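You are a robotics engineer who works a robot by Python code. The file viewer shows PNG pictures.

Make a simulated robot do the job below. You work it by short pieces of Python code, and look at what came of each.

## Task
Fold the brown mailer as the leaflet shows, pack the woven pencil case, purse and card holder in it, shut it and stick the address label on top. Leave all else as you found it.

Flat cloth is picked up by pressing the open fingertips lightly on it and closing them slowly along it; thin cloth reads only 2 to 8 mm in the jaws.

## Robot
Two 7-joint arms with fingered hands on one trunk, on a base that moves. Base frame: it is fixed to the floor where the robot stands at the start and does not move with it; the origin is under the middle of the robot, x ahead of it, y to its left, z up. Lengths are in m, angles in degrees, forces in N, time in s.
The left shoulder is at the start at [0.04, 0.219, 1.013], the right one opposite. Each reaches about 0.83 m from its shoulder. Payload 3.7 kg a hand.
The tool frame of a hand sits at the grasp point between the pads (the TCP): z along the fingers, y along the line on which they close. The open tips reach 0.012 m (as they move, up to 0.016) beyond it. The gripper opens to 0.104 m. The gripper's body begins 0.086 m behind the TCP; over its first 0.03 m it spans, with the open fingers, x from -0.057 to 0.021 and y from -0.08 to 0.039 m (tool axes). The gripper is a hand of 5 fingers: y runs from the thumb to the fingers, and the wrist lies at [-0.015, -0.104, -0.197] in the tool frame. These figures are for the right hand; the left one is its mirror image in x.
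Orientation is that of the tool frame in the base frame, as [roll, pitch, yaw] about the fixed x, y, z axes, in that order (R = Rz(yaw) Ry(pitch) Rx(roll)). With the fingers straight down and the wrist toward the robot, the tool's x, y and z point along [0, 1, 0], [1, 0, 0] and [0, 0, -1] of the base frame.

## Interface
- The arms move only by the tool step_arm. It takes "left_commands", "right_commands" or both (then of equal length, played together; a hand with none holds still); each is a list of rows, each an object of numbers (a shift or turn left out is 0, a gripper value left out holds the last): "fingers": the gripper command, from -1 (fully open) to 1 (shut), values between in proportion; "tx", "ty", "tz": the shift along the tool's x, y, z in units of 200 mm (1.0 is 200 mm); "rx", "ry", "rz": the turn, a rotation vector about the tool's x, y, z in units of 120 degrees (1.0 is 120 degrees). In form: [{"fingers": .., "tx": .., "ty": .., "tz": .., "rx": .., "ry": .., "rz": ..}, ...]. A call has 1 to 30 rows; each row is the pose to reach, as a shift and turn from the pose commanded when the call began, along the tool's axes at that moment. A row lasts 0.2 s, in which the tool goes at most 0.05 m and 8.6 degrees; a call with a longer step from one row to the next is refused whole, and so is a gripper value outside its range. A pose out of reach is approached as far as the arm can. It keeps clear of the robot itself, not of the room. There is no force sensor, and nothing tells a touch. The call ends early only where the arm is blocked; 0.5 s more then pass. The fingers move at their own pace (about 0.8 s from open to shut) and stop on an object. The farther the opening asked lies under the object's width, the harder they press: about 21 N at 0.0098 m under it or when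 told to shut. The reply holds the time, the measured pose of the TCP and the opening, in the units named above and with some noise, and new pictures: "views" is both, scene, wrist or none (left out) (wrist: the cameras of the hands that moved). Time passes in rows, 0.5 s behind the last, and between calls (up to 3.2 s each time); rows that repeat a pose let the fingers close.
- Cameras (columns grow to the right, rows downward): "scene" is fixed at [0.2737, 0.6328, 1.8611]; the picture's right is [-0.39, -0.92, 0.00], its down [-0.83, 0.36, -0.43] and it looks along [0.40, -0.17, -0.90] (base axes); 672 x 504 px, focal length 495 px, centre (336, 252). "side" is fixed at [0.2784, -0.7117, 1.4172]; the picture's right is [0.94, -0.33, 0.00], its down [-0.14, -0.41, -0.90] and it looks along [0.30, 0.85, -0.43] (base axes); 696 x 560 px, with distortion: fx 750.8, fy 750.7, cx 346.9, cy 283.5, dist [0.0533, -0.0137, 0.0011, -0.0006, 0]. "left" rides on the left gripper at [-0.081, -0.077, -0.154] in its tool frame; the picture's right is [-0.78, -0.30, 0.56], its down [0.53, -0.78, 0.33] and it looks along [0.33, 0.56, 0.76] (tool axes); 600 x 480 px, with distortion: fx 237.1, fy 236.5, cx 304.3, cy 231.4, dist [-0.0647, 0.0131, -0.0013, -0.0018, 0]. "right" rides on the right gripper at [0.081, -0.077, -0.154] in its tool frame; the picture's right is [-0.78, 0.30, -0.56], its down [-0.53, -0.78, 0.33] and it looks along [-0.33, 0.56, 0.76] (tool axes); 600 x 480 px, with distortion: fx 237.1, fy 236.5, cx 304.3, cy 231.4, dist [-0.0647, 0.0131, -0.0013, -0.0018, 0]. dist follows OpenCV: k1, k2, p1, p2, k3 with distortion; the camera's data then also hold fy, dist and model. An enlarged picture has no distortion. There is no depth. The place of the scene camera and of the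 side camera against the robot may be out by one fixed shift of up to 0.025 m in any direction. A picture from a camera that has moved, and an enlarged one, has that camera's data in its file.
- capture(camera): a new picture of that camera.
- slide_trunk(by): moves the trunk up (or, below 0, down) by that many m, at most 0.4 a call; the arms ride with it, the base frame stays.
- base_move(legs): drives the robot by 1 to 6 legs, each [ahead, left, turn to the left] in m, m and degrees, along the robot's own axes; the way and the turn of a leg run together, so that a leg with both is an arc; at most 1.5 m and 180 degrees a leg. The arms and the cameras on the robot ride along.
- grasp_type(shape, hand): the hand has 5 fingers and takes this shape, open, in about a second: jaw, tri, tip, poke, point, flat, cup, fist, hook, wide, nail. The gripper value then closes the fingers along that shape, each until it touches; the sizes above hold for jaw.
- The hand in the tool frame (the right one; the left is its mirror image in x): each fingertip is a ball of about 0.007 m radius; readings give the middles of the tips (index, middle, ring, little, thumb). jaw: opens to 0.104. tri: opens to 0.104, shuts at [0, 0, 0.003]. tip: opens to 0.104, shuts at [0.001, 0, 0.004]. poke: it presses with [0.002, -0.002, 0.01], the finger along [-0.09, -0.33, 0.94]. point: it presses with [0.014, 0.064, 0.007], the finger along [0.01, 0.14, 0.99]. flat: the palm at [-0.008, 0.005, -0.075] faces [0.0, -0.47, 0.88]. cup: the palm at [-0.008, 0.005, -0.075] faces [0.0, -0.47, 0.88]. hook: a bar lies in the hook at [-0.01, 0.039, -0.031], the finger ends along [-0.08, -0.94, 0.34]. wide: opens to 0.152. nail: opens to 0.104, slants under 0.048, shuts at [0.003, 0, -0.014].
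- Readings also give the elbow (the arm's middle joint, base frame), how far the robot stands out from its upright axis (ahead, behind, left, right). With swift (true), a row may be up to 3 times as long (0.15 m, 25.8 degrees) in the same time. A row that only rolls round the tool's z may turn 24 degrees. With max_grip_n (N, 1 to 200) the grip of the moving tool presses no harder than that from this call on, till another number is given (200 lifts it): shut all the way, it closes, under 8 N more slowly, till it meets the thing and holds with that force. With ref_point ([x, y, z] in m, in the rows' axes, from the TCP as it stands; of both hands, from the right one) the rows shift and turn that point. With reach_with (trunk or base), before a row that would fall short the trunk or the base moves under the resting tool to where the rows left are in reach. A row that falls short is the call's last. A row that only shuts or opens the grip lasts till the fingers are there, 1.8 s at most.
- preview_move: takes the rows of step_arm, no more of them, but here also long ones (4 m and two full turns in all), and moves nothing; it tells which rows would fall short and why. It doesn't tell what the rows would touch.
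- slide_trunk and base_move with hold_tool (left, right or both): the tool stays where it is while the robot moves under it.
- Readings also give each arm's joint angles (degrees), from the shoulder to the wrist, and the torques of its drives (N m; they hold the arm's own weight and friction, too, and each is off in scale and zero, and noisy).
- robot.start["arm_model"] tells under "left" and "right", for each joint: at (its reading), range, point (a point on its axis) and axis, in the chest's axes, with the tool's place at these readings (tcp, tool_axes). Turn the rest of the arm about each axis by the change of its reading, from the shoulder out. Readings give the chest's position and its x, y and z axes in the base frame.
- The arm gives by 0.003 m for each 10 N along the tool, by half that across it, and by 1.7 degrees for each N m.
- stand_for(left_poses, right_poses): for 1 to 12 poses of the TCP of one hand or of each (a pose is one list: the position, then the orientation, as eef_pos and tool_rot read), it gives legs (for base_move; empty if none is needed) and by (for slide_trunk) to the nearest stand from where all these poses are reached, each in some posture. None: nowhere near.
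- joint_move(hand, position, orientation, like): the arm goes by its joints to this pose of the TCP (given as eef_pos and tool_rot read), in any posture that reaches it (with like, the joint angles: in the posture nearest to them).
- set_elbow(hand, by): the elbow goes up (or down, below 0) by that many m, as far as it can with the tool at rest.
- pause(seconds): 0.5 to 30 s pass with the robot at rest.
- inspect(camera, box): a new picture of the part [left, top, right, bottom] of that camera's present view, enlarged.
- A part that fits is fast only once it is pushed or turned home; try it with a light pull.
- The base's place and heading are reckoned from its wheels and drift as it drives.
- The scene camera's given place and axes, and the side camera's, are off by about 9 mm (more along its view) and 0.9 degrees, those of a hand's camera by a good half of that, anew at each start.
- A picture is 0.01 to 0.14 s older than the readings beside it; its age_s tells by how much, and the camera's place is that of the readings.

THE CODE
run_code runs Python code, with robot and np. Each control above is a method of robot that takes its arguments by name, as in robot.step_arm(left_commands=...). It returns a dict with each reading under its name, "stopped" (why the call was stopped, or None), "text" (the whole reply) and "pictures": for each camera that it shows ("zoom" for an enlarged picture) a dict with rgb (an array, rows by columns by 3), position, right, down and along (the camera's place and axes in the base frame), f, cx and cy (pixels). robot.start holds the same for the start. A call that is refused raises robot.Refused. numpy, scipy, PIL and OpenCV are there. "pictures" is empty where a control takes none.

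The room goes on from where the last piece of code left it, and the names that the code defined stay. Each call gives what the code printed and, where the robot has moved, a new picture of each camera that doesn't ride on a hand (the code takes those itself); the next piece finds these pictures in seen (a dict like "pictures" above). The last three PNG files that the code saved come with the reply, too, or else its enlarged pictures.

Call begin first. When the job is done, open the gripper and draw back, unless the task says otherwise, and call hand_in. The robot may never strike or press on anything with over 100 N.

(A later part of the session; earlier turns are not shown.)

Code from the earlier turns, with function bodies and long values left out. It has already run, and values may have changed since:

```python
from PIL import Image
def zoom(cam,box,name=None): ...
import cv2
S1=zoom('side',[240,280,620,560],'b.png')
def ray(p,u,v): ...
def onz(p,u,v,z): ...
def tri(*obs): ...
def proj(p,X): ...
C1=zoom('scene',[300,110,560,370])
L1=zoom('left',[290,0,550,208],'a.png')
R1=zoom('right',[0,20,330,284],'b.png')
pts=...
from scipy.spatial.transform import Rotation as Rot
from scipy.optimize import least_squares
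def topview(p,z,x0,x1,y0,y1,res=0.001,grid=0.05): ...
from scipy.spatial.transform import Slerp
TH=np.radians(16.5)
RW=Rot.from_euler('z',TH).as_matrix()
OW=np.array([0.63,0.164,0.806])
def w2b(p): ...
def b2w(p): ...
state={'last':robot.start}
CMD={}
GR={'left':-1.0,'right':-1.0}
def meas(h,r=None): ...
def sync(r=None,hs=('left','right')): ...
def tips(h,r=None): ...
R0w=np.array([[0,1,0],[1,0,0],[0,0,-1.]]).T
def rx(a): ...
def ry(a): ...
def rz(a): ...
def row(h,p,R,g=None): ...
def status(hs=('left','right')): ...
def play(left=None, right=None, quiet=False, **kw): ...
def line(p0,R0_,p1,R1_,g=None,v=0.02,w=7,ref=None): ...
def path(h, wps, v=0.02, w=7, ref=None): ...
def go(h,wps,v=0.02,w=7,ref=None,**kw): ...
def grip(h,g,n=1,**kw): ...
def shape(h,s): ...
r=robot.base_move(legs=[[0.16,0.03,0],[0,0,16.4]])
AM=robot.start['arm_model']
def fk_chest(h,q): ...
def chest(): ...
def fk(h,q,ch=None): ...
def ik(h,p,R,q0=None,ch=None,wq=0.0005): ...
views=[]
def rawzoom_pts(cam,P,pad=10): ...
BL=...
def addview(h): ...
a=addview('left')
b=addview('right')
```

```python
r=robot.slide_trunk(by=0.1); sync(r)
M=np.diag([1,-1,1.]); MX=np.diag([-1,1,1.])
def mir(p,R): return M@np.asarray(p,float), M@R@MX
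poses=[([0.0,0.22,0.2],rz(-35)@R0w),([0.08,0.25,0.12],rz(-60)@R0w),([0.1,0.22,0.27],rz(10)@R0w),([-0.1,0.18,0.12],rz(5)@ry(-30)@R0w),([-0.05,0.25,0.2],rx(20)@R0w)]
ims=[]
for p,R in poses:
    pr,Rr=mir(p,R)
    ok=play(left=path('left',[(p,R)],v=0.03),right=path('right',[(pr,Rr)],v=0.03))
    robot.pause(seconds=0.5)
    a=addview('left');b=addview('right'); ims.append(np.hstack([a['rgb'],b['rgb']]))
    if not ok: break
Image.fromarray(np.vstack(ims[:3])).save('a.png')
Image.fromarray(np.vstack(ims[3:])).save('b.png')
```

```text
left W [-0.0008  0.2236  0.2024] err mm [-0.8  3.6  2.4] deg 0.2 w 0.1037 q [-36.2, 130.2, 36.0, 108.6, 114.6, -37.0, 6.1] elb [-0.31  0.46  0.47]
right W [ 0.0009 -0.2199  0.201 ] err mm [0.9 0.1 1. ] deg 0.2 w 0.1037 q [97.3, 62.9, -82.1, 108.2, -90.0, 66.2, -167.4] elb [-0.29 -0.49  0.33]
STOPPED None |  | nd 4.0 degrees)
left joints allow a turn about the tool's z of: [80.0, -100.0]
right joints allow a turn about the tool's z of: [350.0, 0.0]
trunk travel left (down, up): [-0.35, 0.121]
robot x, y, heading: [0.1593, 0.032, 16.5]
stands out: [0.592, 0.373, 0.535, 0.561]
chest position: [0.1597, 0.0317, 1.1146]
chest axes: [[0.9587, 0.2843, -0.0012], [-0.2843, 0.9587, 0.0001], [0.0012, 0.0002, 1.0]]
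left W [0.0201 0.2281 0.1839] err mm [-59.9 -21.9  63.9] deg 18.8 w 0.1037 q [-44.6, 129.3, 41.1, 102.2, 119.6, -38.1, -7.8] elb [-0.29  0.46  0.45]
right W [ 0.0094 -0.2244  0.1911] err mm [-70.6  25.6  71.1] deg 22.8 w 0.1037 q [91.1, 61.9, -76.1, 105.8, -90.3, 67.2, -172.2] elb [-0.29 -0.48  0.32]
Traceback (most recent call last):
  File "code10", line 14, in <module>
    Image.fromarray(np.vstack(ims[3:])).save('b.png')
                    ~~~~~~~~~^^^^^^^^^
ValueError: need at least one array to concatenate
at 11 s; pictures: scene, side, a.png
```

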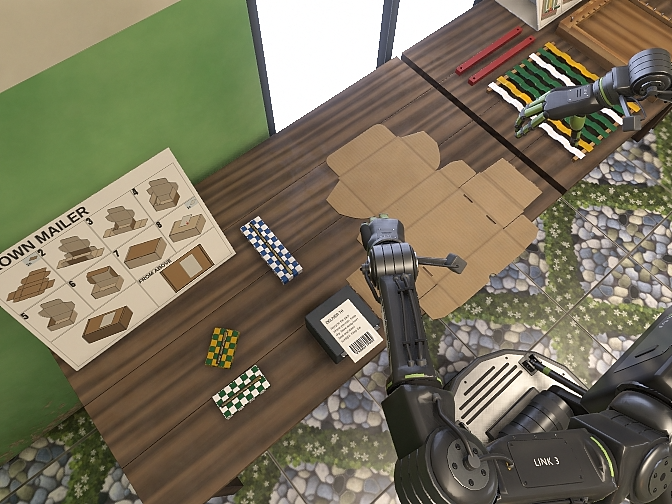

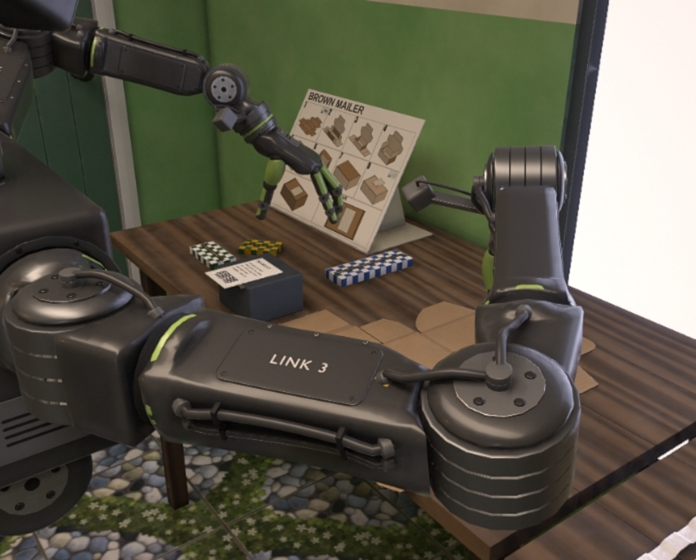

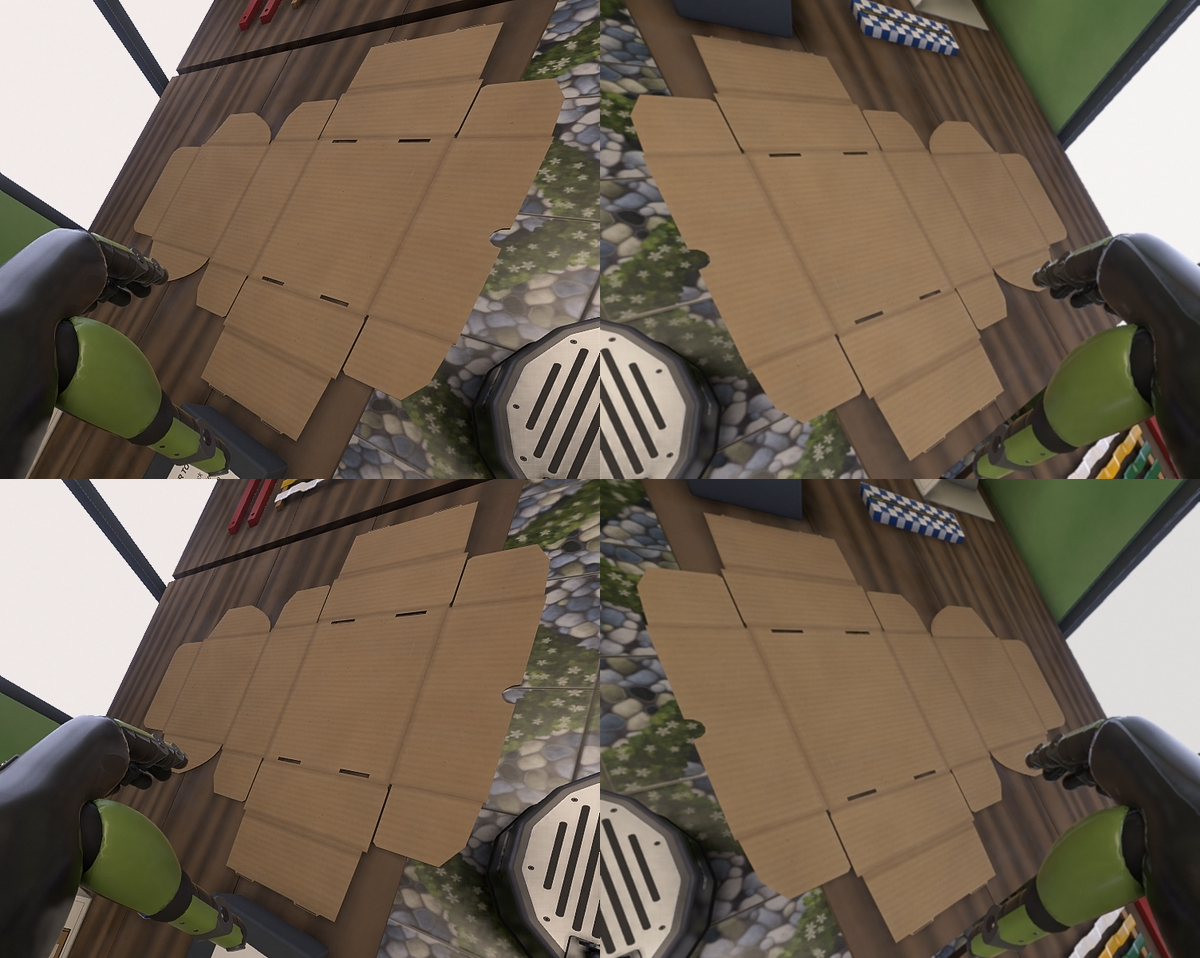

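```python
for h,s in (('left',1),('right',-1)):
    for q0 in ([30,30,-30,100,90,-70,0],[60,50,-50,100,90,-70,0],[80,70,-70,100,90,-70,0],[20,20,0,100,20,-70,0],[20,20,0,100,-20,70,0],[60,50,-50,100,-60,70,-100]):
        q,e,a=ik(h,np.array([-0.05,0.22*s,0.2]),R0w,q0)
        print(h,np.round(q),round(e,4),round(a,1),np.round(fk(h,q)[2][3],2))
print(chest())
```

```text
left [  59.   44.  -31.  127.   54. -113.   51.] 0.0 0.0 [-0.24  0.44  0.2 ]
left [  72.   54.  -48.  127.   62. -101.   59.] 0.0 0.0 [-0.26  0.47  0.26]
left [ 88.  60. -68. 127.  67. -91.  64.] 0.0 0.0 [-0.27  0.49  0.31]
left [  59.   44.  -31.  127.   54. -113.   51.] 0.0 0.0 [-0.24  0.44  0.2 ]
left [-21. 143.  23. 127.  85. -39.  77.] 0.0 0.0 [-0.34  0.41  0.54]
left [  81.   58.  -60.  127. -114.   95. -118.] 0.0 0.0 [-0.27  0.48  0.29]
right [  58.   45.  -29.  127.   55. -113.   49.] 0.0 0.0 [-0.24 -0.43  0.2 ]
right [  71.   56.  -48.  127.   63. -100.   57.] 0.0 0.0 [-0.27 -0.47  0.26]
right [ 87.  62. -67. 127.  68. -91.  62.] 0.0 0.0 [-0.28 -0.48  0.31]
right [  58.   45.  -29.  127.   55. -113.   49.] 0.0 0.0 [-0.24 -0.43  0.2 ]
right [-20. 141.  22. 127.  85. -40.  75.] 0.0 0.0 [-0.34 -0.41  0.54]
right [  80.   60.  -59.  127. -114.   94. -120.] 0.0 0.0 [-0.27 -0.48  0.29]
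(array([-0.4885,  0.0067,  0.3086]), array([[ 1.    , -0.0003,  0.0012],
       [ 0.0003,  1.    , -0.0001],
       [-0.0012,  0.0001,  1.    ]]))
at 11 s; pictures: none, as the robot has not moved
```

```python
def jmove(h,p,R,like=None):
    kw={} if like is None else {'like':[float(x) for x in like]}
    r=robot.joint_move(hand=h,position=[float(x) for x in w2b(p)],orientation=[float(x) for x in Rot.from_matrix(RW@R).as_euler('xyz',degrees=True)],**kw)
    state['last']=r
    if r['stopped']: print('STOPPED',r['stopped']); sync(hs=[h])
    else: CMD[h]=(np.array(p,float),np.array(R))
    status([h]); return r
r=robot.slide_trunk(by=0.06); sync(r)
jmove('right',[0.0,-0.25,0.26],R0w,[72,54,-48,120,62,-101,59])
jmove('left',[0.0,0.25,0.26],R0w,[72,54,-48,120,62,-101,59])
poses=[([0.08,0.25,0.12],rz(-60)@R0w),([0.1,0.22,0.27],rz(10)@R0w),([-0.08,0.18,0.12],rz(5)@ry(-30)@R0w),([-0.0,0.25,0.2],rx(-20)@R0w)]
ims=[]
for p,R in poses:
    pr,Rr=mir(p,R)
    ok=play(left=path('left',[(p,R)],v=0.03),right=path('right',[(pr,Rr)],v=0.03))
    robot.pause(seconds=0.5)
    a=addview('left');b=addview('right'); ims.append(np.hstack([a['rgb'],b['rgb']]))
    if not ok: break
Image.fromarray(np.vstack(ims)).resize((900,360*len(ims))).save('a.png')
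```

```text
right W [-0.0007 -0.2494  0.2598] err mm [-0.7  0.6 -0.2] deg 0.2 w 0.1038 q [78.8, 59.7, -59.0, 115.9, 64.5, -88.5, 50.0] elb [-0.28 -0.48  0.35]
left W [0.0004 0.2507 0.2598] err mm [ 0.4  0.7 -0.2] deg 0.2 w 0.1037 q [69.7, 53.5, -46.6, 116.3, 59.6, -96.6, 48.3] elb [-0.26  0.47  0.31]
left W [0.0803 0.251  0.12  ] err mm [0.3 1.  0. ] deg 0.3 w 0.1037 q [59.9, 43.9, -48.7, 75.6, 87.6, -73.2, -40.0] elb [-0.24  0.44  0.27]
right W [ 0.0816 -0.2507  0.1189] err mm [ 1.6 -0.7 -1.1] deg 0.3 w 0.1038 q [65.6, 47.8, -59.3, 74.3, 95.4, -68.0, -42.4] elb [-0.24 -0.44  0.29]
left W [0.1011 0.222  0.2696] err mm [ 1.1  2.  -0.4] deg 0.1 w 0.1037 q [78.0, 37.0, -54.0, 92.4, 48.7, -96.6, 49.7] elb [-0.19  0.4   0.33]
right W [ 0.0985 -0.2199  0.2696] err mm [-1.5  0.1 -0.4] deg 0.2 w 0.1038 q [85.1, 41.8, -65.1, 92.4, 56.0, -90.6, 52.9] elb [-0.2  -0.41  0.36]
left W [-0.0821  0.1776  0.1208] err mm [-2.1 -2.4  0.8] deg 0.2 w 0.1037 q [40.0, 52.8, -76.1, 143.9, -16.4, -92.4, 83.7] elb [-0.31  0.47  0.22]
right W [-0.0747 -0.1807  0.1222] err mm [ 5.3 -0.7  2.2] deg 0.7 w 0.1038 q [51.9, 57.4, -86.2, 143.7, -11.3, -90.8, 91.0] elb [-0.3  -0.47  0.26]
left W [-0.0007  0.2481  0.2005] err mm [-0.7 -1.9  0.5] deg 0.4 w 0.1037 q [64.4, 68.5, -57.5, 115.3, 71.3, -62.5, 52.3] elb [-0.33  0.51  0.33]
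right W [ 0.0079 -0.2513  0.2035] err mm [ 7.9 -1.3  3.5] deg 0.8 w 0.1038 q [74.4, 70.8, -68.8, 112.2, 75.9, -58.7, 49.6] elb [-0.33 -0.51  0.35]
at 35 s; pictures: scene, side, a.png
```

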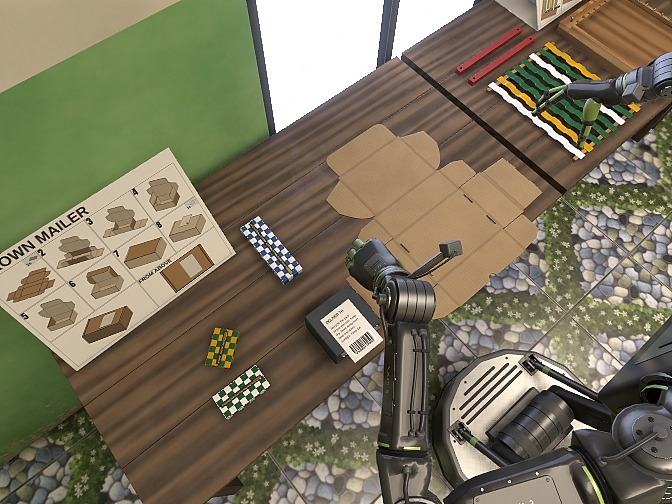

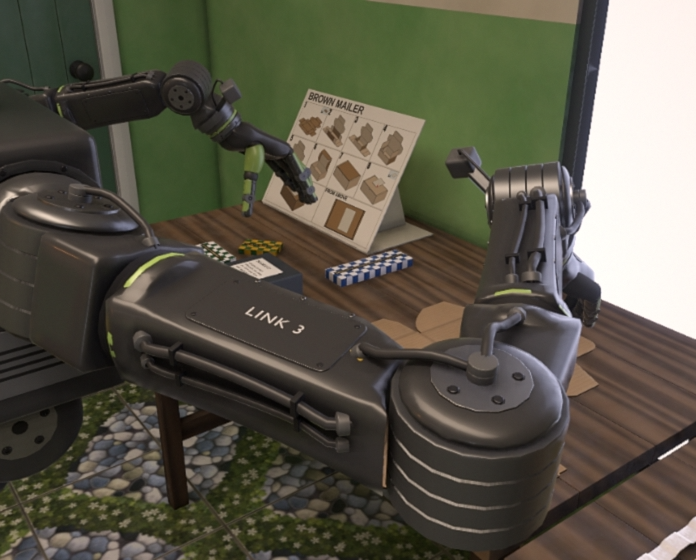

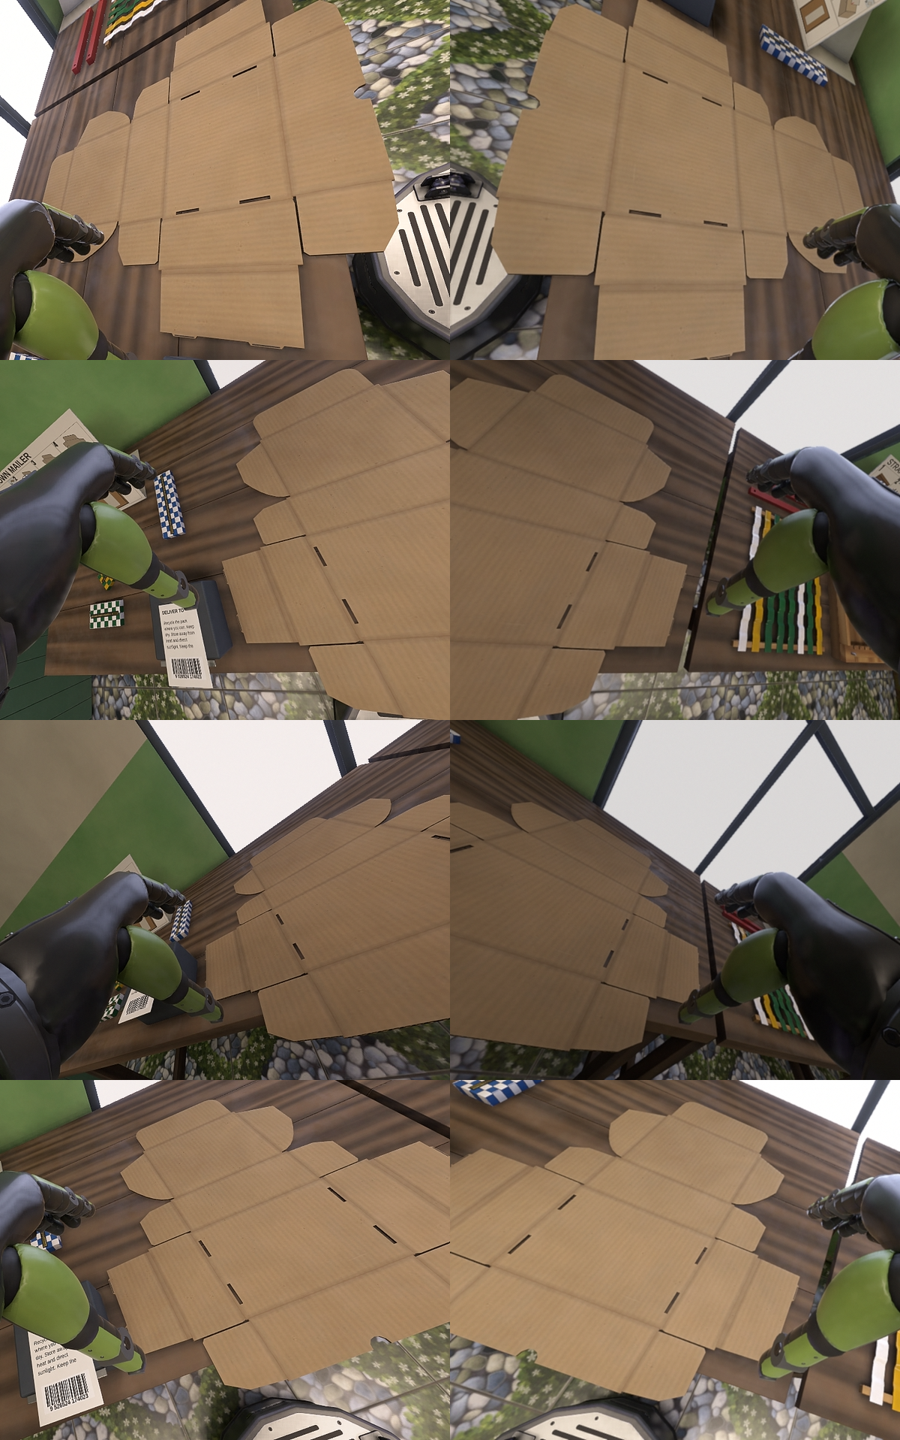

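```python
sync()
def toW(p):
    q=dict(p); q['position']=b2w(p['position'])
    for k in('right','down','along'): q[k]=np.asarray(p[k])@RW
    return q
def corr(pw,c):
    # c: 3 shift (camera axes) + 3 rotvec (camera axes)
    q=dict(pw); R=np.stack([pw['right'],pw['down'],pw['along']],1)
    U,_,Vt=np.linalg.svd(R); R=U@Vt
    q['position']=pw['position']+R@c[:3]; R2=R@Rot.from_rotvec(c[3:6]).as_matrix()
    q['right'],q['down'],q['along']=R2.T; return q
CAL={k:np.zeros(6) for k in('left','right','scene','side')}
def cam(name,p): return corr(toW(p),CAL[name])
# rough fit of the fixed cameras from the slots
slotW={k:b2w(tri(*o[2:])[0]) for k,o in pts.items()}
for nm,idx,P in(('scene',0,C1),('side',1,S1)):
    def f(c): 
        q=corr(toW(P),c)
        return np.r_[np.concatenate([proj(q,slotW[k])[0]-np.array(pts[k][idx][1:]) for k in pts]),c[:3]/0.02,c[3:]/0.015]
    CAL[nm]=least_squares(f,np.zeros(6)).x
print(slotW,CAL)
X0,X1,Y0,Y1,RES=-0.2,0.4,-0.32,0.32,0.0007
ref=topview(cam('scene',C1),0.003,X0,X1,Y0,Y1,RES,grid=0)
Image.fromarray(topview(cam('scene',C1),0.003,X0,X1,Y0,Y1,RES)).save('a.png')
Image.fromarray(topview(cam('left',views[6][1]),0.003,X0,X1,Y0,Y1,RES)).save('b.png')
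```

```text
{'LF': array([-0.0369,  0.1034,  0.0023]), 'LB': array([0.0363, 0.1037, 0.0027]), 'RF': array([-0.0367, -0.1036,  0.0027]), 'RB': array([ 0.0359, -0.1023,  0.0033])} {'left': array([0., 0., 0., 0., 0., 0.]), 'right': array([0., 0., 0., 0., 0., 0.]), 'scene': array([ 0.0205,  0.0167,  0.0261, -0.0163,  0.0084, -0.0055]), 'side': array([-0.013 ,  0.0036,  0.059 ,  0.0066, -0.0081, -0.0062])}
at 35 s; pictures: a.png, b.png
```

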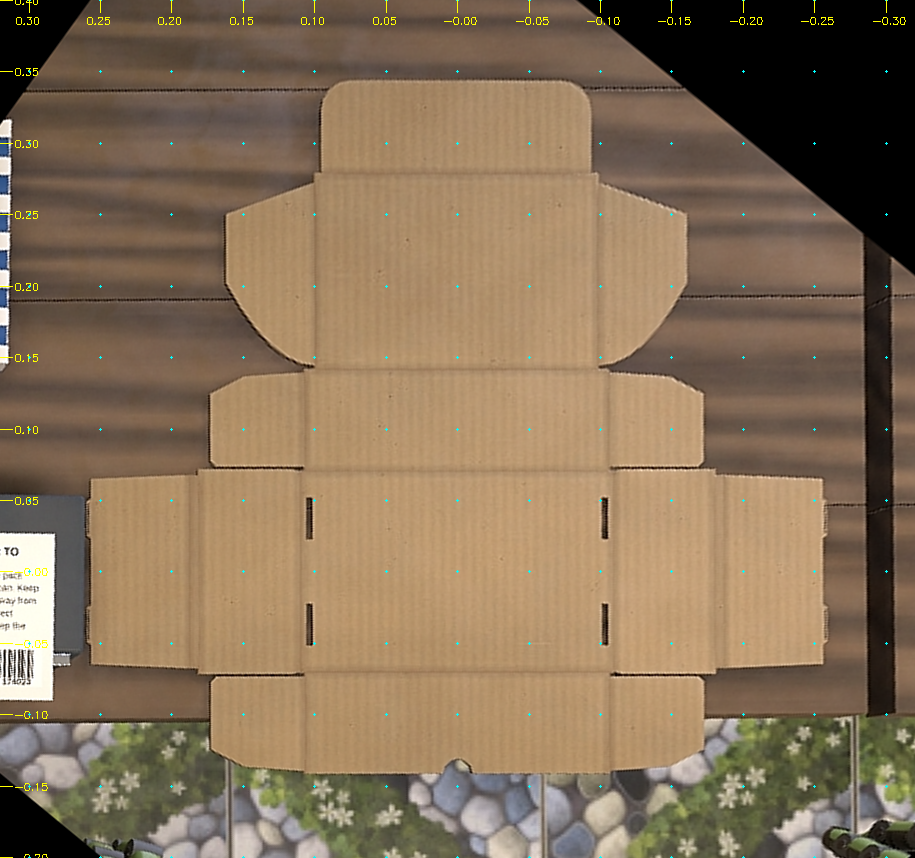

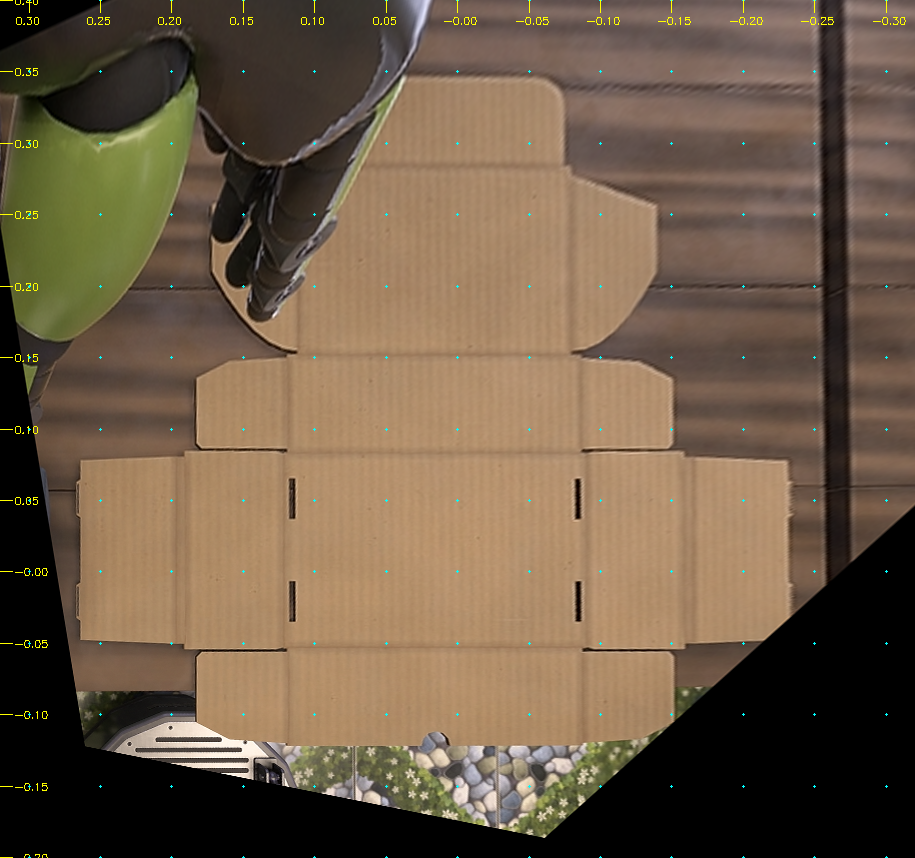

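```python
def px(p): return ((Y1-p[1])/RES,(X1-p[0])/RES)
def unpx(c,r): return np.array([X1-r*RES,Y1-c*RES])
half=[(0.037,0.1035),(-0.037,0.1035),(0.072,0.178),(-0.072,0.178),(0.072,0.108),(-0.072,0.108),(0.143,0.106),(0.279,0.099),(0.25,0.162),(0.065,0.256),(-0.065,0.256),(0.126,0.172),(0.338,0.089)]
FP=[(x,s*y) for x,y in half for s in(1,-1)]
def gray(im): 
    g=im.astype(np.float32); g=(g[...,0]+g[...,1])/2; return cv2.GaussianBlur(g,(0,0),1.0)
gref=gray(ref)
def match(gim,p,shift,hw,sr):
    c,r=px(p); c=int(round(c)); r=int(round(r))
    T=gref[r-hw:r+hw+1,c-hw:c+hw+1]
    c2=int(c+shift[0]); r2=int(r+shift[1])
    if r2-hw-sr<0 or c2-hw-sr<0: return None
    S=gim[r2-hw-sr:r2+hw+sr+1,c2-hw-sr:c2+hw+sr+1]
    if S.shape!=(2*(hw+sr)+1,)*2: return None
    m=cv2.matchTemplate(S,T,cv2.TM_CCOEFF_NORMED); _,mx,_,(a,b)=cv2.minMaxLoc(m)
    if a in(0,m.shape[1]-1) or b in(0,m.shape[0]-1): return None
    da=0.5*(m[b,a-1]-m[b,a+1])/(m[b,a-1]-2*m[b,a]+m[b,a+1]); db=0.5*(m[b-1,a]-m[b+1,a])/(m[b-1,a]-2*m[b,a]+m[b+1,a])
    return mx,c2-sr+a+da,r2-sr+b+db,c,r
allv=views+[('side',S1),('scene',C1)]
def collect(z,sr,thr):
    obs=[]
    for vi,(nm,P) in enumerate(allv):
        q=cam(nm,P); gim=gray(topview(q,z,X0,X1,Y0,Y1,RES,grid=0)); n=0
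        for fi,p in enumerate(FP):
            m=match(gim,p,(0,0),26,sr)
            if m is None or m[0]<thr: continue
            uv=proj(q,np.r_[unpx(m[1],m[2]),z])[0]
            H,W=P['rgb'].shape[:2]
            if not(12<uv[0]<W-12 and 12<uv[1]<H-12): continue
            obs.append((vi,fi,uv)); n+=1
        print(n,end=' ')
    return obs
def bundle(obs,z0):
    names=['left','right','scene','side']; PW=[toW(P) for _,P in allv]
    x0=np.r_[np.concatenate([CAL[n] for n in names]),z0,np.array(FP).ravel()]
    byv={}
    for vi,fi,uv in obs: byv.setdefault(vi,[]).append((fi,uv))
    def f(x):
        P3=np.c_[x[25:].reshape(-1,2),np.full(len(FP),x[24])]; out=[]
        for vi,l in byv.items():
            k=names.index(allv[vi][0]); q=corr(PW[vi],x[6*k:6*k+6])
            out.append(((proj(q,P3[[a for a,_ in l]])-np.array([b for _,b in l]))/q['f']*400).ravel())
        pri=np.r_[x[0:3]/0.005,x[3:6]/0.008,x[6:9]/0.005,x[9:12]/0.008,x[12:15]/0.025,x[15:18]/0.016,x[18:21]/0.025,x[21:24]/0.016]
        return np.r_[np.concatenate(out),pri,(x[25:]-np.array(FP).ravel())/0.1]
    s=least_squares(f,x0,loss='soft_l1',f_scale=1.0,x_scale=0.01)
    for k,n in enumerate(names): CAL[n]=s.x[6*k:6*k+6]
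    e=f(s.x)[:2*len(obs)]; print('median',np.median(abs(e)),'90%',np.percentile(abs(e),90))
    return s.x[24],s.x[25:].reshape(-1,2)
obs=collect(0.003,40,0.8); z,PF=bundle(obs,0.003); print(z,CAL); print(np.c_[PF,PF-np.array(FP)])
```

```text
22 23 25 25 24 25 22 1 14 15 14 13 23 23 26 26 median 0.37314864909254325 90% 1.1110423284318809
-0.02386337059928447 {'left': array([-0.0032,  0.0012,  0.0079,  0.0016, -0.0038, -0.0013]), 'right': array([0.0015, 0.0002, 0.0117, 0.0041, 0.007 , 0.0062]), 'scene': array([-0.0047,  0.0109,  0.0036, -0.0116,  0.0092, -0.005 ]), 'side': array([ 0.005 ,  0.0101,  0.0144,  0.0022, -0.001 , -0.0016])}
[[ 0.0659  0.0999  0.0289 -0.0036]
 [ 0.0658 -0.1186  0.0288 -0.0151]
 [-0.0112  0.1     0.0258 -0.0035]
 [-0.0114 -0.1185  0.0256 -0.015 ]
 [ 0.1029  0.1782  0.0309  0.0002]
 [ 0.1028 -0.197   0.0308 -0.019 ]
 [-0.0481  0.1785  0.0239  0.0005]
 [-0.0481 -0.1968  0.0239 -0.0188]
 [ 0.103   0.1035  0.031  -0.0045]
 [ 0.1028 -0.123   0.0308 -0.015 ]
 [-0.048   0.1041  0.024  -0.0039]
 [-0.0481 -0.1229  0.0239 -0.0149]
 [ 0.1779  0.102   0.0349 -0.004 ]
 [ 0.1779 -0.1218  0.0349 -0.0158]
 [ 0.3204  0.0944  0.0414 -0.0046]
 [ 0.3207 -0.1144  0.0417 -0.0154]
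 [ 0.2902  0.1609  0.0402 -0.0011]
 [ 0.29   -0.1813  0.04   -0.0193]
 [ 0.0953  0.2612  0.0303  0.0052]
 [ 0.0955 -0.2797  0.0305 -0.0237]
 [-0.0407  0.261   0.0243  0.005 ]
 [-0.0407 -0.2783  0.0243 -0.0223]
 [ 0.1601  0.1723  0.0341  0.0003]
 [ 0.1603 -0.1911  0.0343 -0.0191]
 [ 0.3818  0.0845  0.0438 -0.0045]
 [ 0.3825 -0.1038  0.0445 -0.0148]]
at 35 s; pictures: none, as the robot has not moved
```

```python
ctr=PF[:4].mean(0); OW=w2b([ctr[0],ctr[1],z-0.003]); print(OW); FP=[tuple(p-ctr) for p in PF]; sync()
for it in range(2):
    ref=topview(cam('scene',C1),0.003,X0,X1,Y0,Y1,RES,grid=0); gref=gray(ref)
    obs=collect(0.003,12,0.85); z,PF=bundle(obs,0.003); print(z,CAL)
print(PF)
Image.fromarray(topview(cam('scene',C1),z,X0,X1,Y0,Y1,RES)).save('a.png')
S0=robot.start['pictures']['scene']
Image.fromarray(topview(cam('scene',S0),0,-0.2,0.6,-0.5,0.9,0.0012)).save('b.png')
```

```text
[0.6588 0.1628 0.7791]
22 23 25 24 24 24 21 21 14 15 16 16 23 23 26 26 median 0.3196270155014117 90% 1.0678962588412007
0.002487247678684416 {'left': array([-0.003 ,  0.0019,  0.0086,  0.0024, -0.0044, -0.0023]), 'right': array([ 0.0005, -0.0002,  0.0119,  0.0044,  0.0088,  0.0056]), 'scene': array([-0.0056,  0.0124,  0.0044, -0.0106,  0.0096, -0.0059]), 'side': array([ 0.0059,  0.0098,  0.0142,  0.0019, -0.0016, -0.0017])}
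22 23 25 24 24 24 21 21 14 15 16 16 23 23 26 26 median 0.32073486793235084 90% 1.0501868454963668
0.002524892065990796 {'left': array([-0.0031,  0.002 ,  0.0087,  0.0025, -0.0043, -0.0022]), 'right': array([ 0.0005, -0.0003,  0.0118,  0.0043,  0.0089,  0.0056]), 'scene': array([-0.0057,  0.0123,  0.0044, -0.0107,  0.0097, -0.0059]), 'side': array([ 0.0061,  0.01  ,  0.0141,  0.0021, -0.0018, -0.0016])}
[[ 0.039   0.1091]
 [ 0.0389 -0.1095]
 [-0.0378  0.109 ]
 [-0.0387 -0.1096]
 [ 0.0762  0.1877]
 [ 0.0761 -0.1879]
 [-0.075   0.1877]
 [-0.075  -0.1882]
 [ 0.0762  0.1121]
 [ 0.0754 -0.1136]
 [-0.0749  0.1129]
 [-0.075  -0.114 ]
 [ 0.151   0.1113]
 [ 0.1509 -0.113 ]
 [ 0.2927  0.1037]
 [ 0.2938 -0.105 ]
 [ 0.2627  0.1704]
 [ 0.2626 -0.173 ]
 [ 0.0684  0.2708]
 [ 0.0683 -0.2706]
 [-0.0681  0.2705]
 [-0.0681 -0.2695]
 [ 0.1328  0.1815]
 [ 0.1336 -0.1822]
 [ 0.3537  0.0945]
 [ 0.3548 -0.0951]]
at 35 s; pictures: a.png, b.png
```

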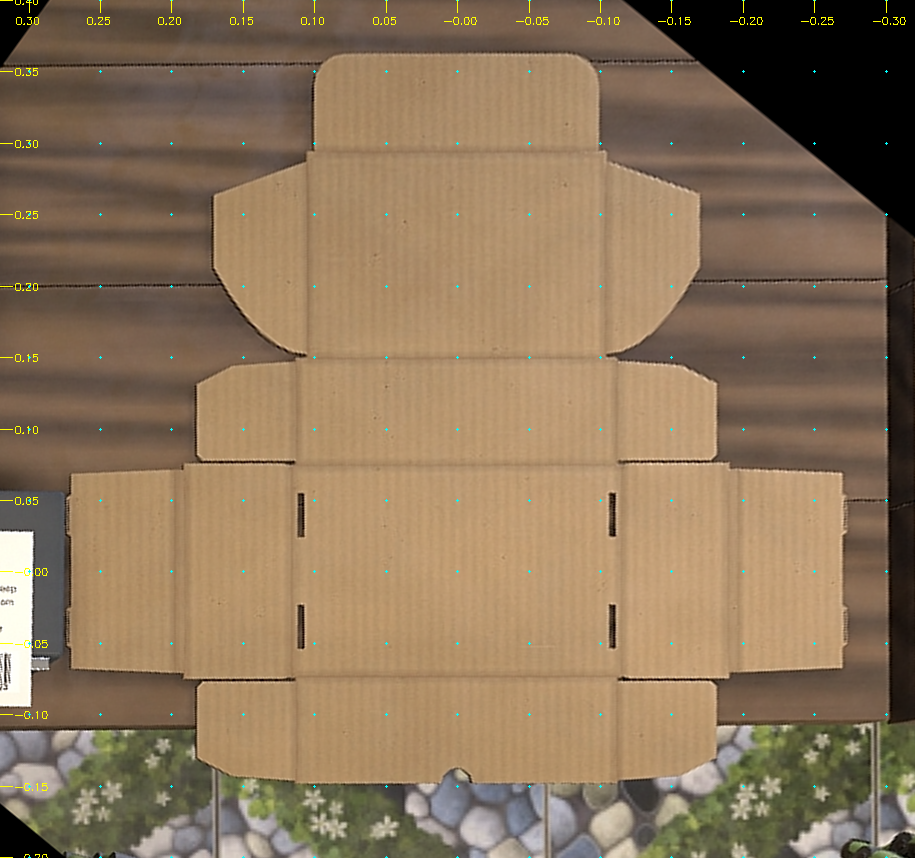

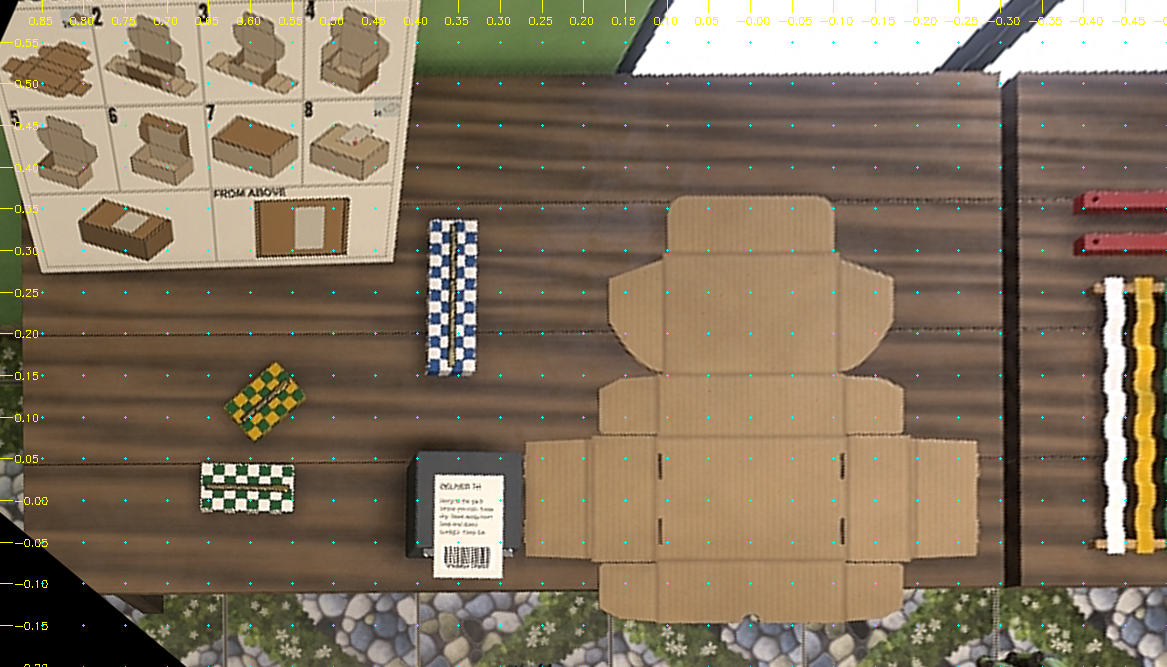

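```python
sc=cam('side',S1); print(sc['position'], chest()[0])
p=np.array([0.0,0.05,0.3]); ex=p-sc['position']; ex/=np.linalg.norm(ex); ez=np.array([0,0,-1.]); ez-=ex*(ex@ez); ez/=np.linalg.norm(ez); Rp=np.stack([ex,np.cross(ez,ex),ez],1)
play(left=path('left',[(p,Rp)],v=0.03),right=path('right',[([-0.1,-0.35,0.14],R0w)],v=0.03))
def planeview(q,o,eu,ev,u0,u1,v0,v1,res,grid=0.02):
    us=np.arange(u0,u1,res); vs=np.arange(v0,v1,res); U,V=np.meshgrid(us,vs)
    uv=proj(q,o+U.reshape(-1,1)*eu+V.reshape(-1,1)*ev).reshape(U.shape+(2,)).astype(np.float32)
    im=cv2.remap(np.ascontiguousarray(q['rgb']),uv[...,0],uv[...,1],cv2.INTER_CUBIC)
    if grid:
        for u in np.arange(np.ceil(u0/grid)*grid,u1,grid):
            c=int(round((u-u0)/res)); cv2.putText(im,'%d'%round(u*1000),(c-10,10),0,0.33,(255,255,0),1)
            for v in np.arange(np.ceil(v0/grid)*grid,v1,grid):
                r=int(round((v-v0)/res)); cv2.circle(im,(c,r),1,(0,255,255),-1)
        for v in np.arange(np.ceil(v0/grid)*grid,v1,grid):
            r=int(round((v-v0)/res)); cv2.putText(im,'%d'%round(v*1000),(0,r+4),0,0.33,(255,255,0),1)
    return im
def look(nm,P,pad=6):
    # zoom on W points, returns calibrated picture
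    p=robot.capture(camera=nm)['pictures'][nm]; q=cam(nm,p)
    uv=proj(q,np.array(P,float)); H,W=p['rgb'].shape[:2]
    b=[max(0,uv[:,0].min()-pad),max(0,uv[:,1].min()-pad),min(W,uv[:,0].max()+pad),min(H,uv[:,1].max()+pad)]
    return cam(nm,zoom(nm,b))
def profile(lbl):
    p,R=meas('left')
    q=look('side',[p+R@np.array([0,y,z]) for y in(-0.12,0.12) for z in(-0.16,0.03)])
    im=planeview(q,p,R[:,1],R[:,2],-0.12,0.125,-0.16,0.03,0.0005)
    T=np.array(state['last']['left_fingertips'])
    for t in T: cv2.circle(im,(int((t[1]+0.12)/0.0005),int((t[2]+0.16)/0.0005)),3,(255,0,0),-1)
    cv2.putText(im,lbl,(380,40),0,0.6,(255,255,255),2); print(lbl,state['last']['left_grip_width'],T.tolist()); return im
ims=[]
for s,gs in (('jaw',(-1,0,1)),('nail',(-1,0.2,1)),('poke',(-1,)),('point',(-1,)),('flat',(-1,)),('hook',(-1,)),('tip',(1,)),('fist',(-1,))):
    shape('left',s)
    for g in gs:
        if g!=-1: grip('left',g,quiet=True)
        ims.append(profile('%s %.1f'%(s,g)))
Image.fromarray(np.vstack([np.hstack(ims[0:3]),np.hstack(ims[3:6])])).save('a.png')
Image.fromarray(np.vstack([np.hstack(ims[6:9]),np.hstack(ims[9:12])])).save('b.png')
```

```text
[-0.6032 -0.7272  0.623 ] [-0.5158  0.0151  0.399 ]
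left W [0.001  0.0503 0.2983] err mm [ 1.   0.3 -1.7] deg 0.5 w 0.1037 q [79.8, 32.0, -59.7, 92.7, 83.8, -74.3, 25.2] elb [-0.2   0.39  0.36]
right W [-0.101  -0.3486  0.1388] err mm [-1.   1.4 -1.2] deg 0.5 w 0.1038 q [62.9, 88.3, -75.9, 124.5, 54.8, -52.0, 48.7] elb [-0.45 -0.52  0.39]
jaw -1.0 0.1037 [[-0.0064, 0.0584, 0.0026], [0.0107, 0.0586, 0.0046], [0.028, 0.06, 0.0001], [0.0427, 0.0568, -0.0187], [-0.0004, -0.0593, 0.0027]]
jaw 0.0 0.0519 [[-0.0066, 0.0335, 0.0033], [0.0109, 0.0328, 0.004], [0.0275, 0.0337, 0.0001], [0.0419, 0.0362, -0.0123], [-0.0004, -0.0336, 0.0025]]
jaw 1.0 0.0 [[-0.0065, 0.0037, 0.0041], [0.0109, 0.0019, 0.0033], [0.0274, 0.0031, 0.0016], [0.0428, 0.0052, -0.0129], [0.0009, -0.0042, 0.0023]]
nail -1.0 0.0953 [[-0.0015, 0.0555, 0.0043], [0.0091, -0.0048, -0.0448], [0.0237, -0.0087, -0.0531], [0.0349, -0.0101, -0.0583], [-0.0004, -0.0539, 0.0027]]
nail 0.2 0.0411 [[-0.0015, 0.0272, -0.0136], [0.0089, -0.0034, -0.0468], [0.0244, -0.0067, -0.0543], [0.0367, -0.0076, -0.062], [-0.0013, -0.0277, -0.0147]]
nail 1.0 0.0001 [[-0.0039, 0.0034, -0.0132], [0.0089, -0.0034, -0.0468], [0.0244, -0.0067, -0.0543], [0.0367, -0.0076, -0.062], [-0.0026, -0.0085, -0.0147]]
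poke -1.0 0.0001 [[-0.002, 0.0041, 0.0042], [0.0084, -0.0031, -0.0446], [0.0252, -0.007, -0.0498], [0.0405, -0.009, -0.0558], [-0.0108, -0.0005, -0.0376]]
point -1.0 0.0001 [[-0.0132, 0.0606, 0.0014], [0.0102, -0.0068, -0.0552], [0.0257, -0.0097, -0.06], [0.0367, -0.0099, -0.0596], [-0.0182, 0.0329, -0.0272]]
flat -1.0 0.0001 [[-0.0105, 0.0908, -0.0187], [0.0106, 0.0999, -0.0142], [0.0316, 0.0879, -0.0148], [0.0554, 0.0676, -0.0301], [-0.0433, 0.0567, -0.0482]]
hook -1.0 0.0403 [[-0.0081, 0.0353, -0.0139], [0.0114, 0.0392, -0.0107], [0.0278, 0.0323, -0.0156], [0.0467, 0.0264, -0.0286], [-0.049, 0.0488, -0.0418]]
tip 1.0 0.0551 [[-0.0001, 0.0537, 0.0038], [0.0087, -0.0039, -0.0479], [0.0253, -0.0068, -0.0552], [0.036, -0.0082, -0.0621], [-0.0011, -0.0125, 0.0025]]
fist -1.0 0.0001 [[-0.0057, -0.0064, -0.0569], [0.0092, -0.008, -0.053], [0.0247, -0.0099, -0.0587], [0.037, -0.0104, -0.0616], [-0.0212, 0.0224, -0.0201]]
at 62 s; pictures: scene, side, a.png, b.png
```

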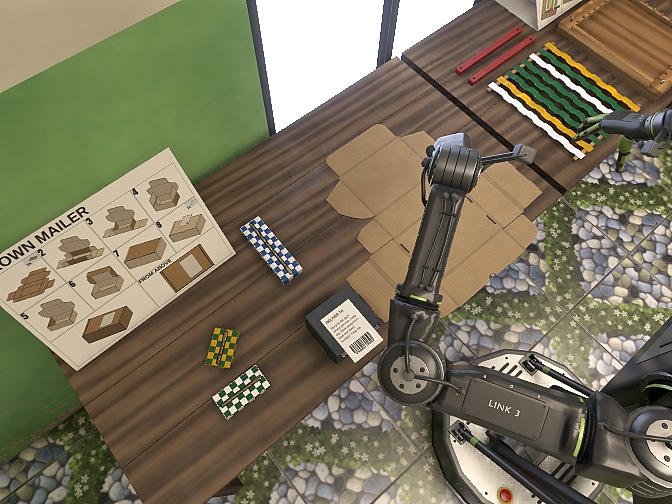

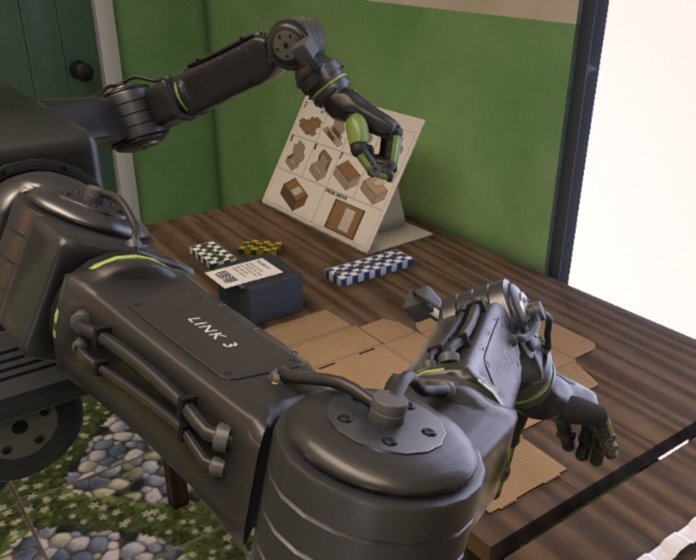

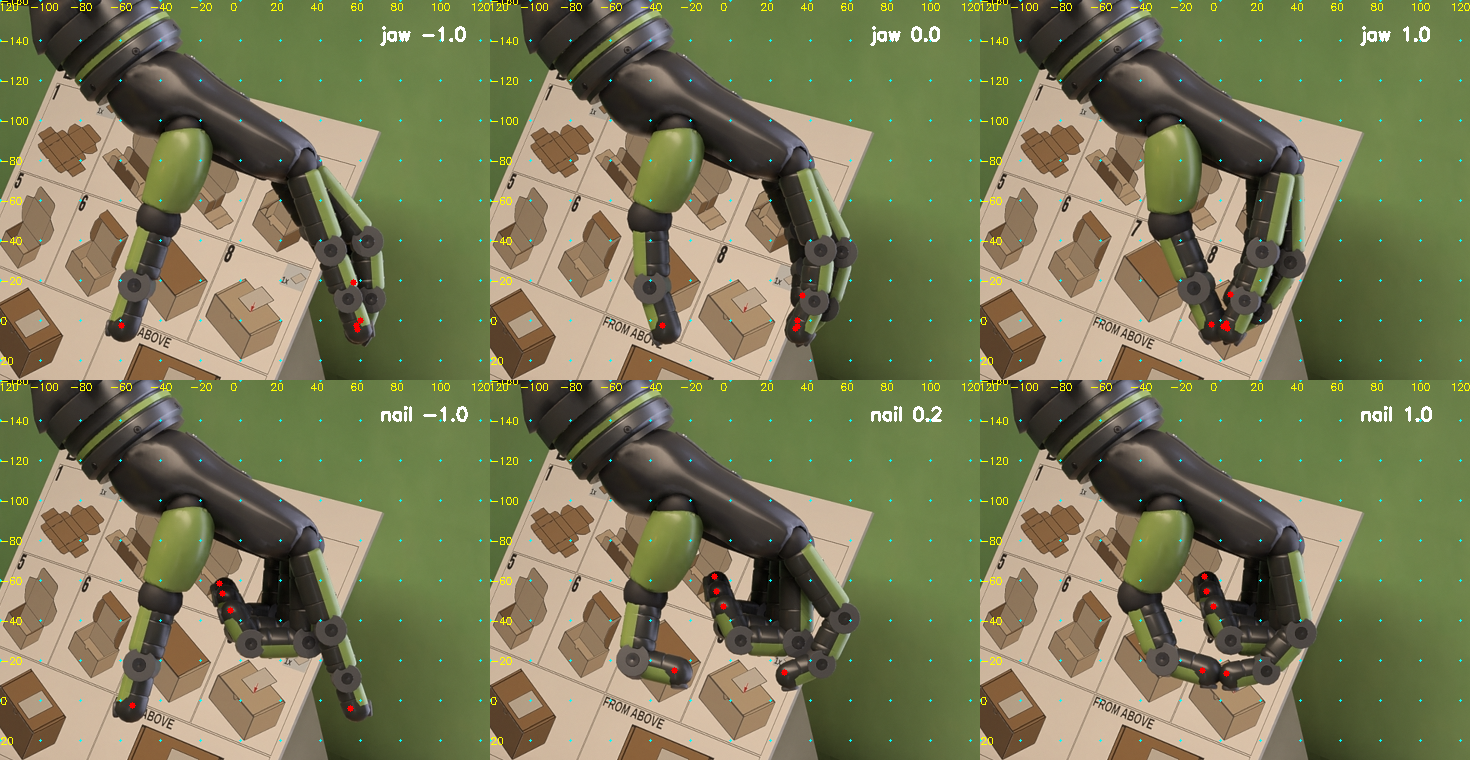

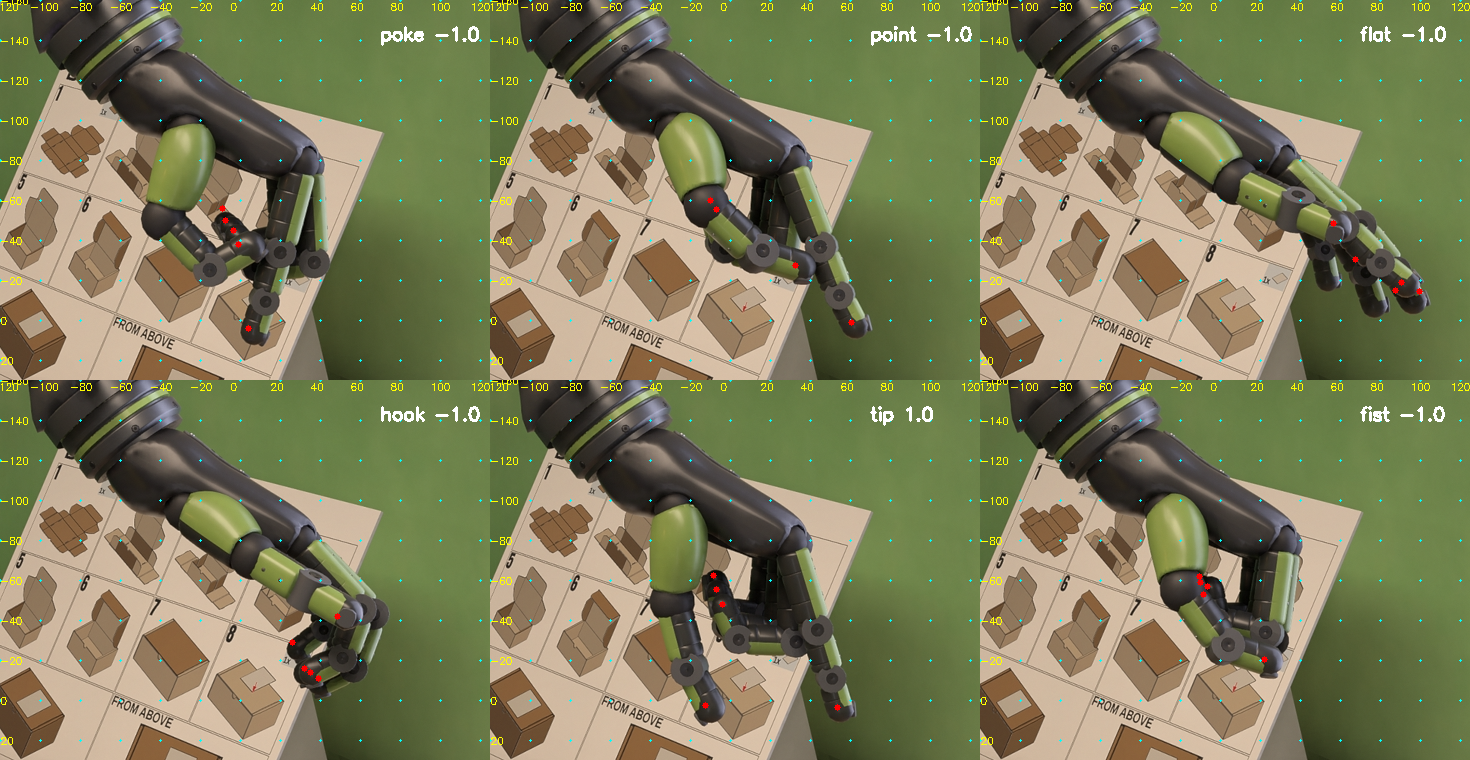

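```python
def resync(n=4,hs=('left','right')):
    rs=[robot.pause(seconds=0.5) for _ in range(n)]; state['last']=rs[-1]
    for h in hs:
        ms=[meas(h,r) for r in rs]
        CMD[h]=(np.mean([m[0] for m in ms],0),Rot.from_matrix([m[1] for m in ms]).mean().as_matrix())
    return rs
shape('left','jaw')
RL=rz(-75)@R0w
go('left',[([0.02,0.0,0.10],RL,-1),([0.02,0.0,0.035],RL)],v=0.03)
rs=resync(6)
print(np.std([meas('left',r)[0] for r in rs],0))
print(rs[-1]['text'])
for z in np.arange(0.024,0.007,-0.002):
    go('left',[([0.02,0,z],RL)],quiet=True)
    print('%.3f'%z,meas('left')[0],tips('left')[:,2],state['last']['left_joint torques'])
    if meas('left')[0][2]-z>0.0025: break
```

```text
left W [0.0207 0.0033 0.0351] err mm [0.7 3.3 0.1] deg 0.7 w 0.0974 q [60.7, 17.5, -71.4, 68.8, 80.3, -55.4, -33.5] elb [-0.21  0.31  0.25]
[0.     0.0001 0.    ]
t: 69.5
left_eef_pos: [0.6778, 0.1717, 0.814]
left_tool_rot: [-179.8, 0.1, 31.6]
left_grip_width: 0.0974
left_shape: jaw
left_fingertips: [[-0.0064, 0.0594, 0.0026], [0.0106, 0.0598, 0.0047], [0.0277, 0.0583, -0.0001], [0.043, 0.0562, -0.0176], [-0.0002, -0.0587, 0.0009]]
left_joint angles: [60.7, 17.3, -71.4, 68.4, 80.7, -55.7, -34.3]
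left_joint torques: [17.26, -0.78, 5.58, 3.33, 0.31, 0.68, 0.03]
left_elbow: [0.3735, 0.405, 1.0344]
right_eef_pos: [0.661, -0.2, 0.9179]
right_tool_rot: [-179.8, -0.4, 106.2]
right_grip_width: 0.1038
right_shape: jaw
right_fingertips: [[0.0057, 0.0571, 0.0034], [-0.0111, 0.0592, 0.0036], [-0.0277, 0.0584, -0.0005], [-0.0441, 0.0568, -0.0188], [-0.0003, -0.0585, 0.0012]]
right_joint angles: [62.9, 88.3, -75.8, 124.6, 54.8, -52.1, 48.8]
right_joint torques: [6.24, 5.53, 6.63, 1.54, -0.45, 0.44, 0.17]
right_elbow: [0.3769, -0.4623, 1.1715]
trunk travel left (down, up): [-0.416, 0.055]
robot x, y, heading: [0.1593, 0.032, 16.5]
stands out: [0.605, 0.332, 0.37, 0.604]
chest position: [0.162, 0.0306, 1.1794]
chest axes: [[0.9588, 0.2842, -0.0019], [-0.2842, 0.9588, 0.0016], [0.0023, -0.001, 1.0]]
0.024 [0.0202 0.0008 0.0235] [0.0209 0.0189 0.0238 0.0414 0.0225] [16.57, -1.19, 5.59, 3.37, 0.24, 0.75, -0.02]
0.022 [0.0218 0.0003 0.0215] [0.0189 0.0169 0.0218 0.0394 0.0205] [16.73, -1.36, 5.56, 3.35, 0.39, 0.76, -0.02]
0.020 [ 0.0213 -0.0011  0.0191] [0.0166 0.0146 0.0195 0.037  0.018 ] [16.87, -1.18, 5.45, 3.38, 0.31, 0.74, 0.0]
0.018 [ 0.0214 -0.0005  0.0176] [0.0151 0.0131 0.018  0.0355 0.0165] [16.91, -1.17, 5.39, 3.34, 0.36, 0.71, 0.0]
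0.016 [ 0.0201 -0.0005  0.0155] [0.0132 0.0111 0.016  0.0335 0.0143] [16.04, -1.32, 5.32, 2.89, 0.31, 0.7, -0.02]
0.014 [ 0.0223 -0.0012  0.0144] [0.0122 0.0102 0.0151 0.0327 0.013 ] [15.33, -0.23, 4.72, 2.83, 0.09, 0.51, -0.06]
0.012 [ 0.0223 -0.0015  0.0139] [0.0122 0.0102 0.015  0.0326 0.012 ] [14.3, -0.49, 3.88, 2.21, -0.18, 0.43, -0.06]
0.010 [ 0.0218 -0.0013  0.0137] [0.0122 0.0102 0.0151 0.0326 0.0116] [13.17, -0.29, 3.0, 1.68, -0.23, 0.27, -0.06]
at 75 s; pictures: scene, side
```

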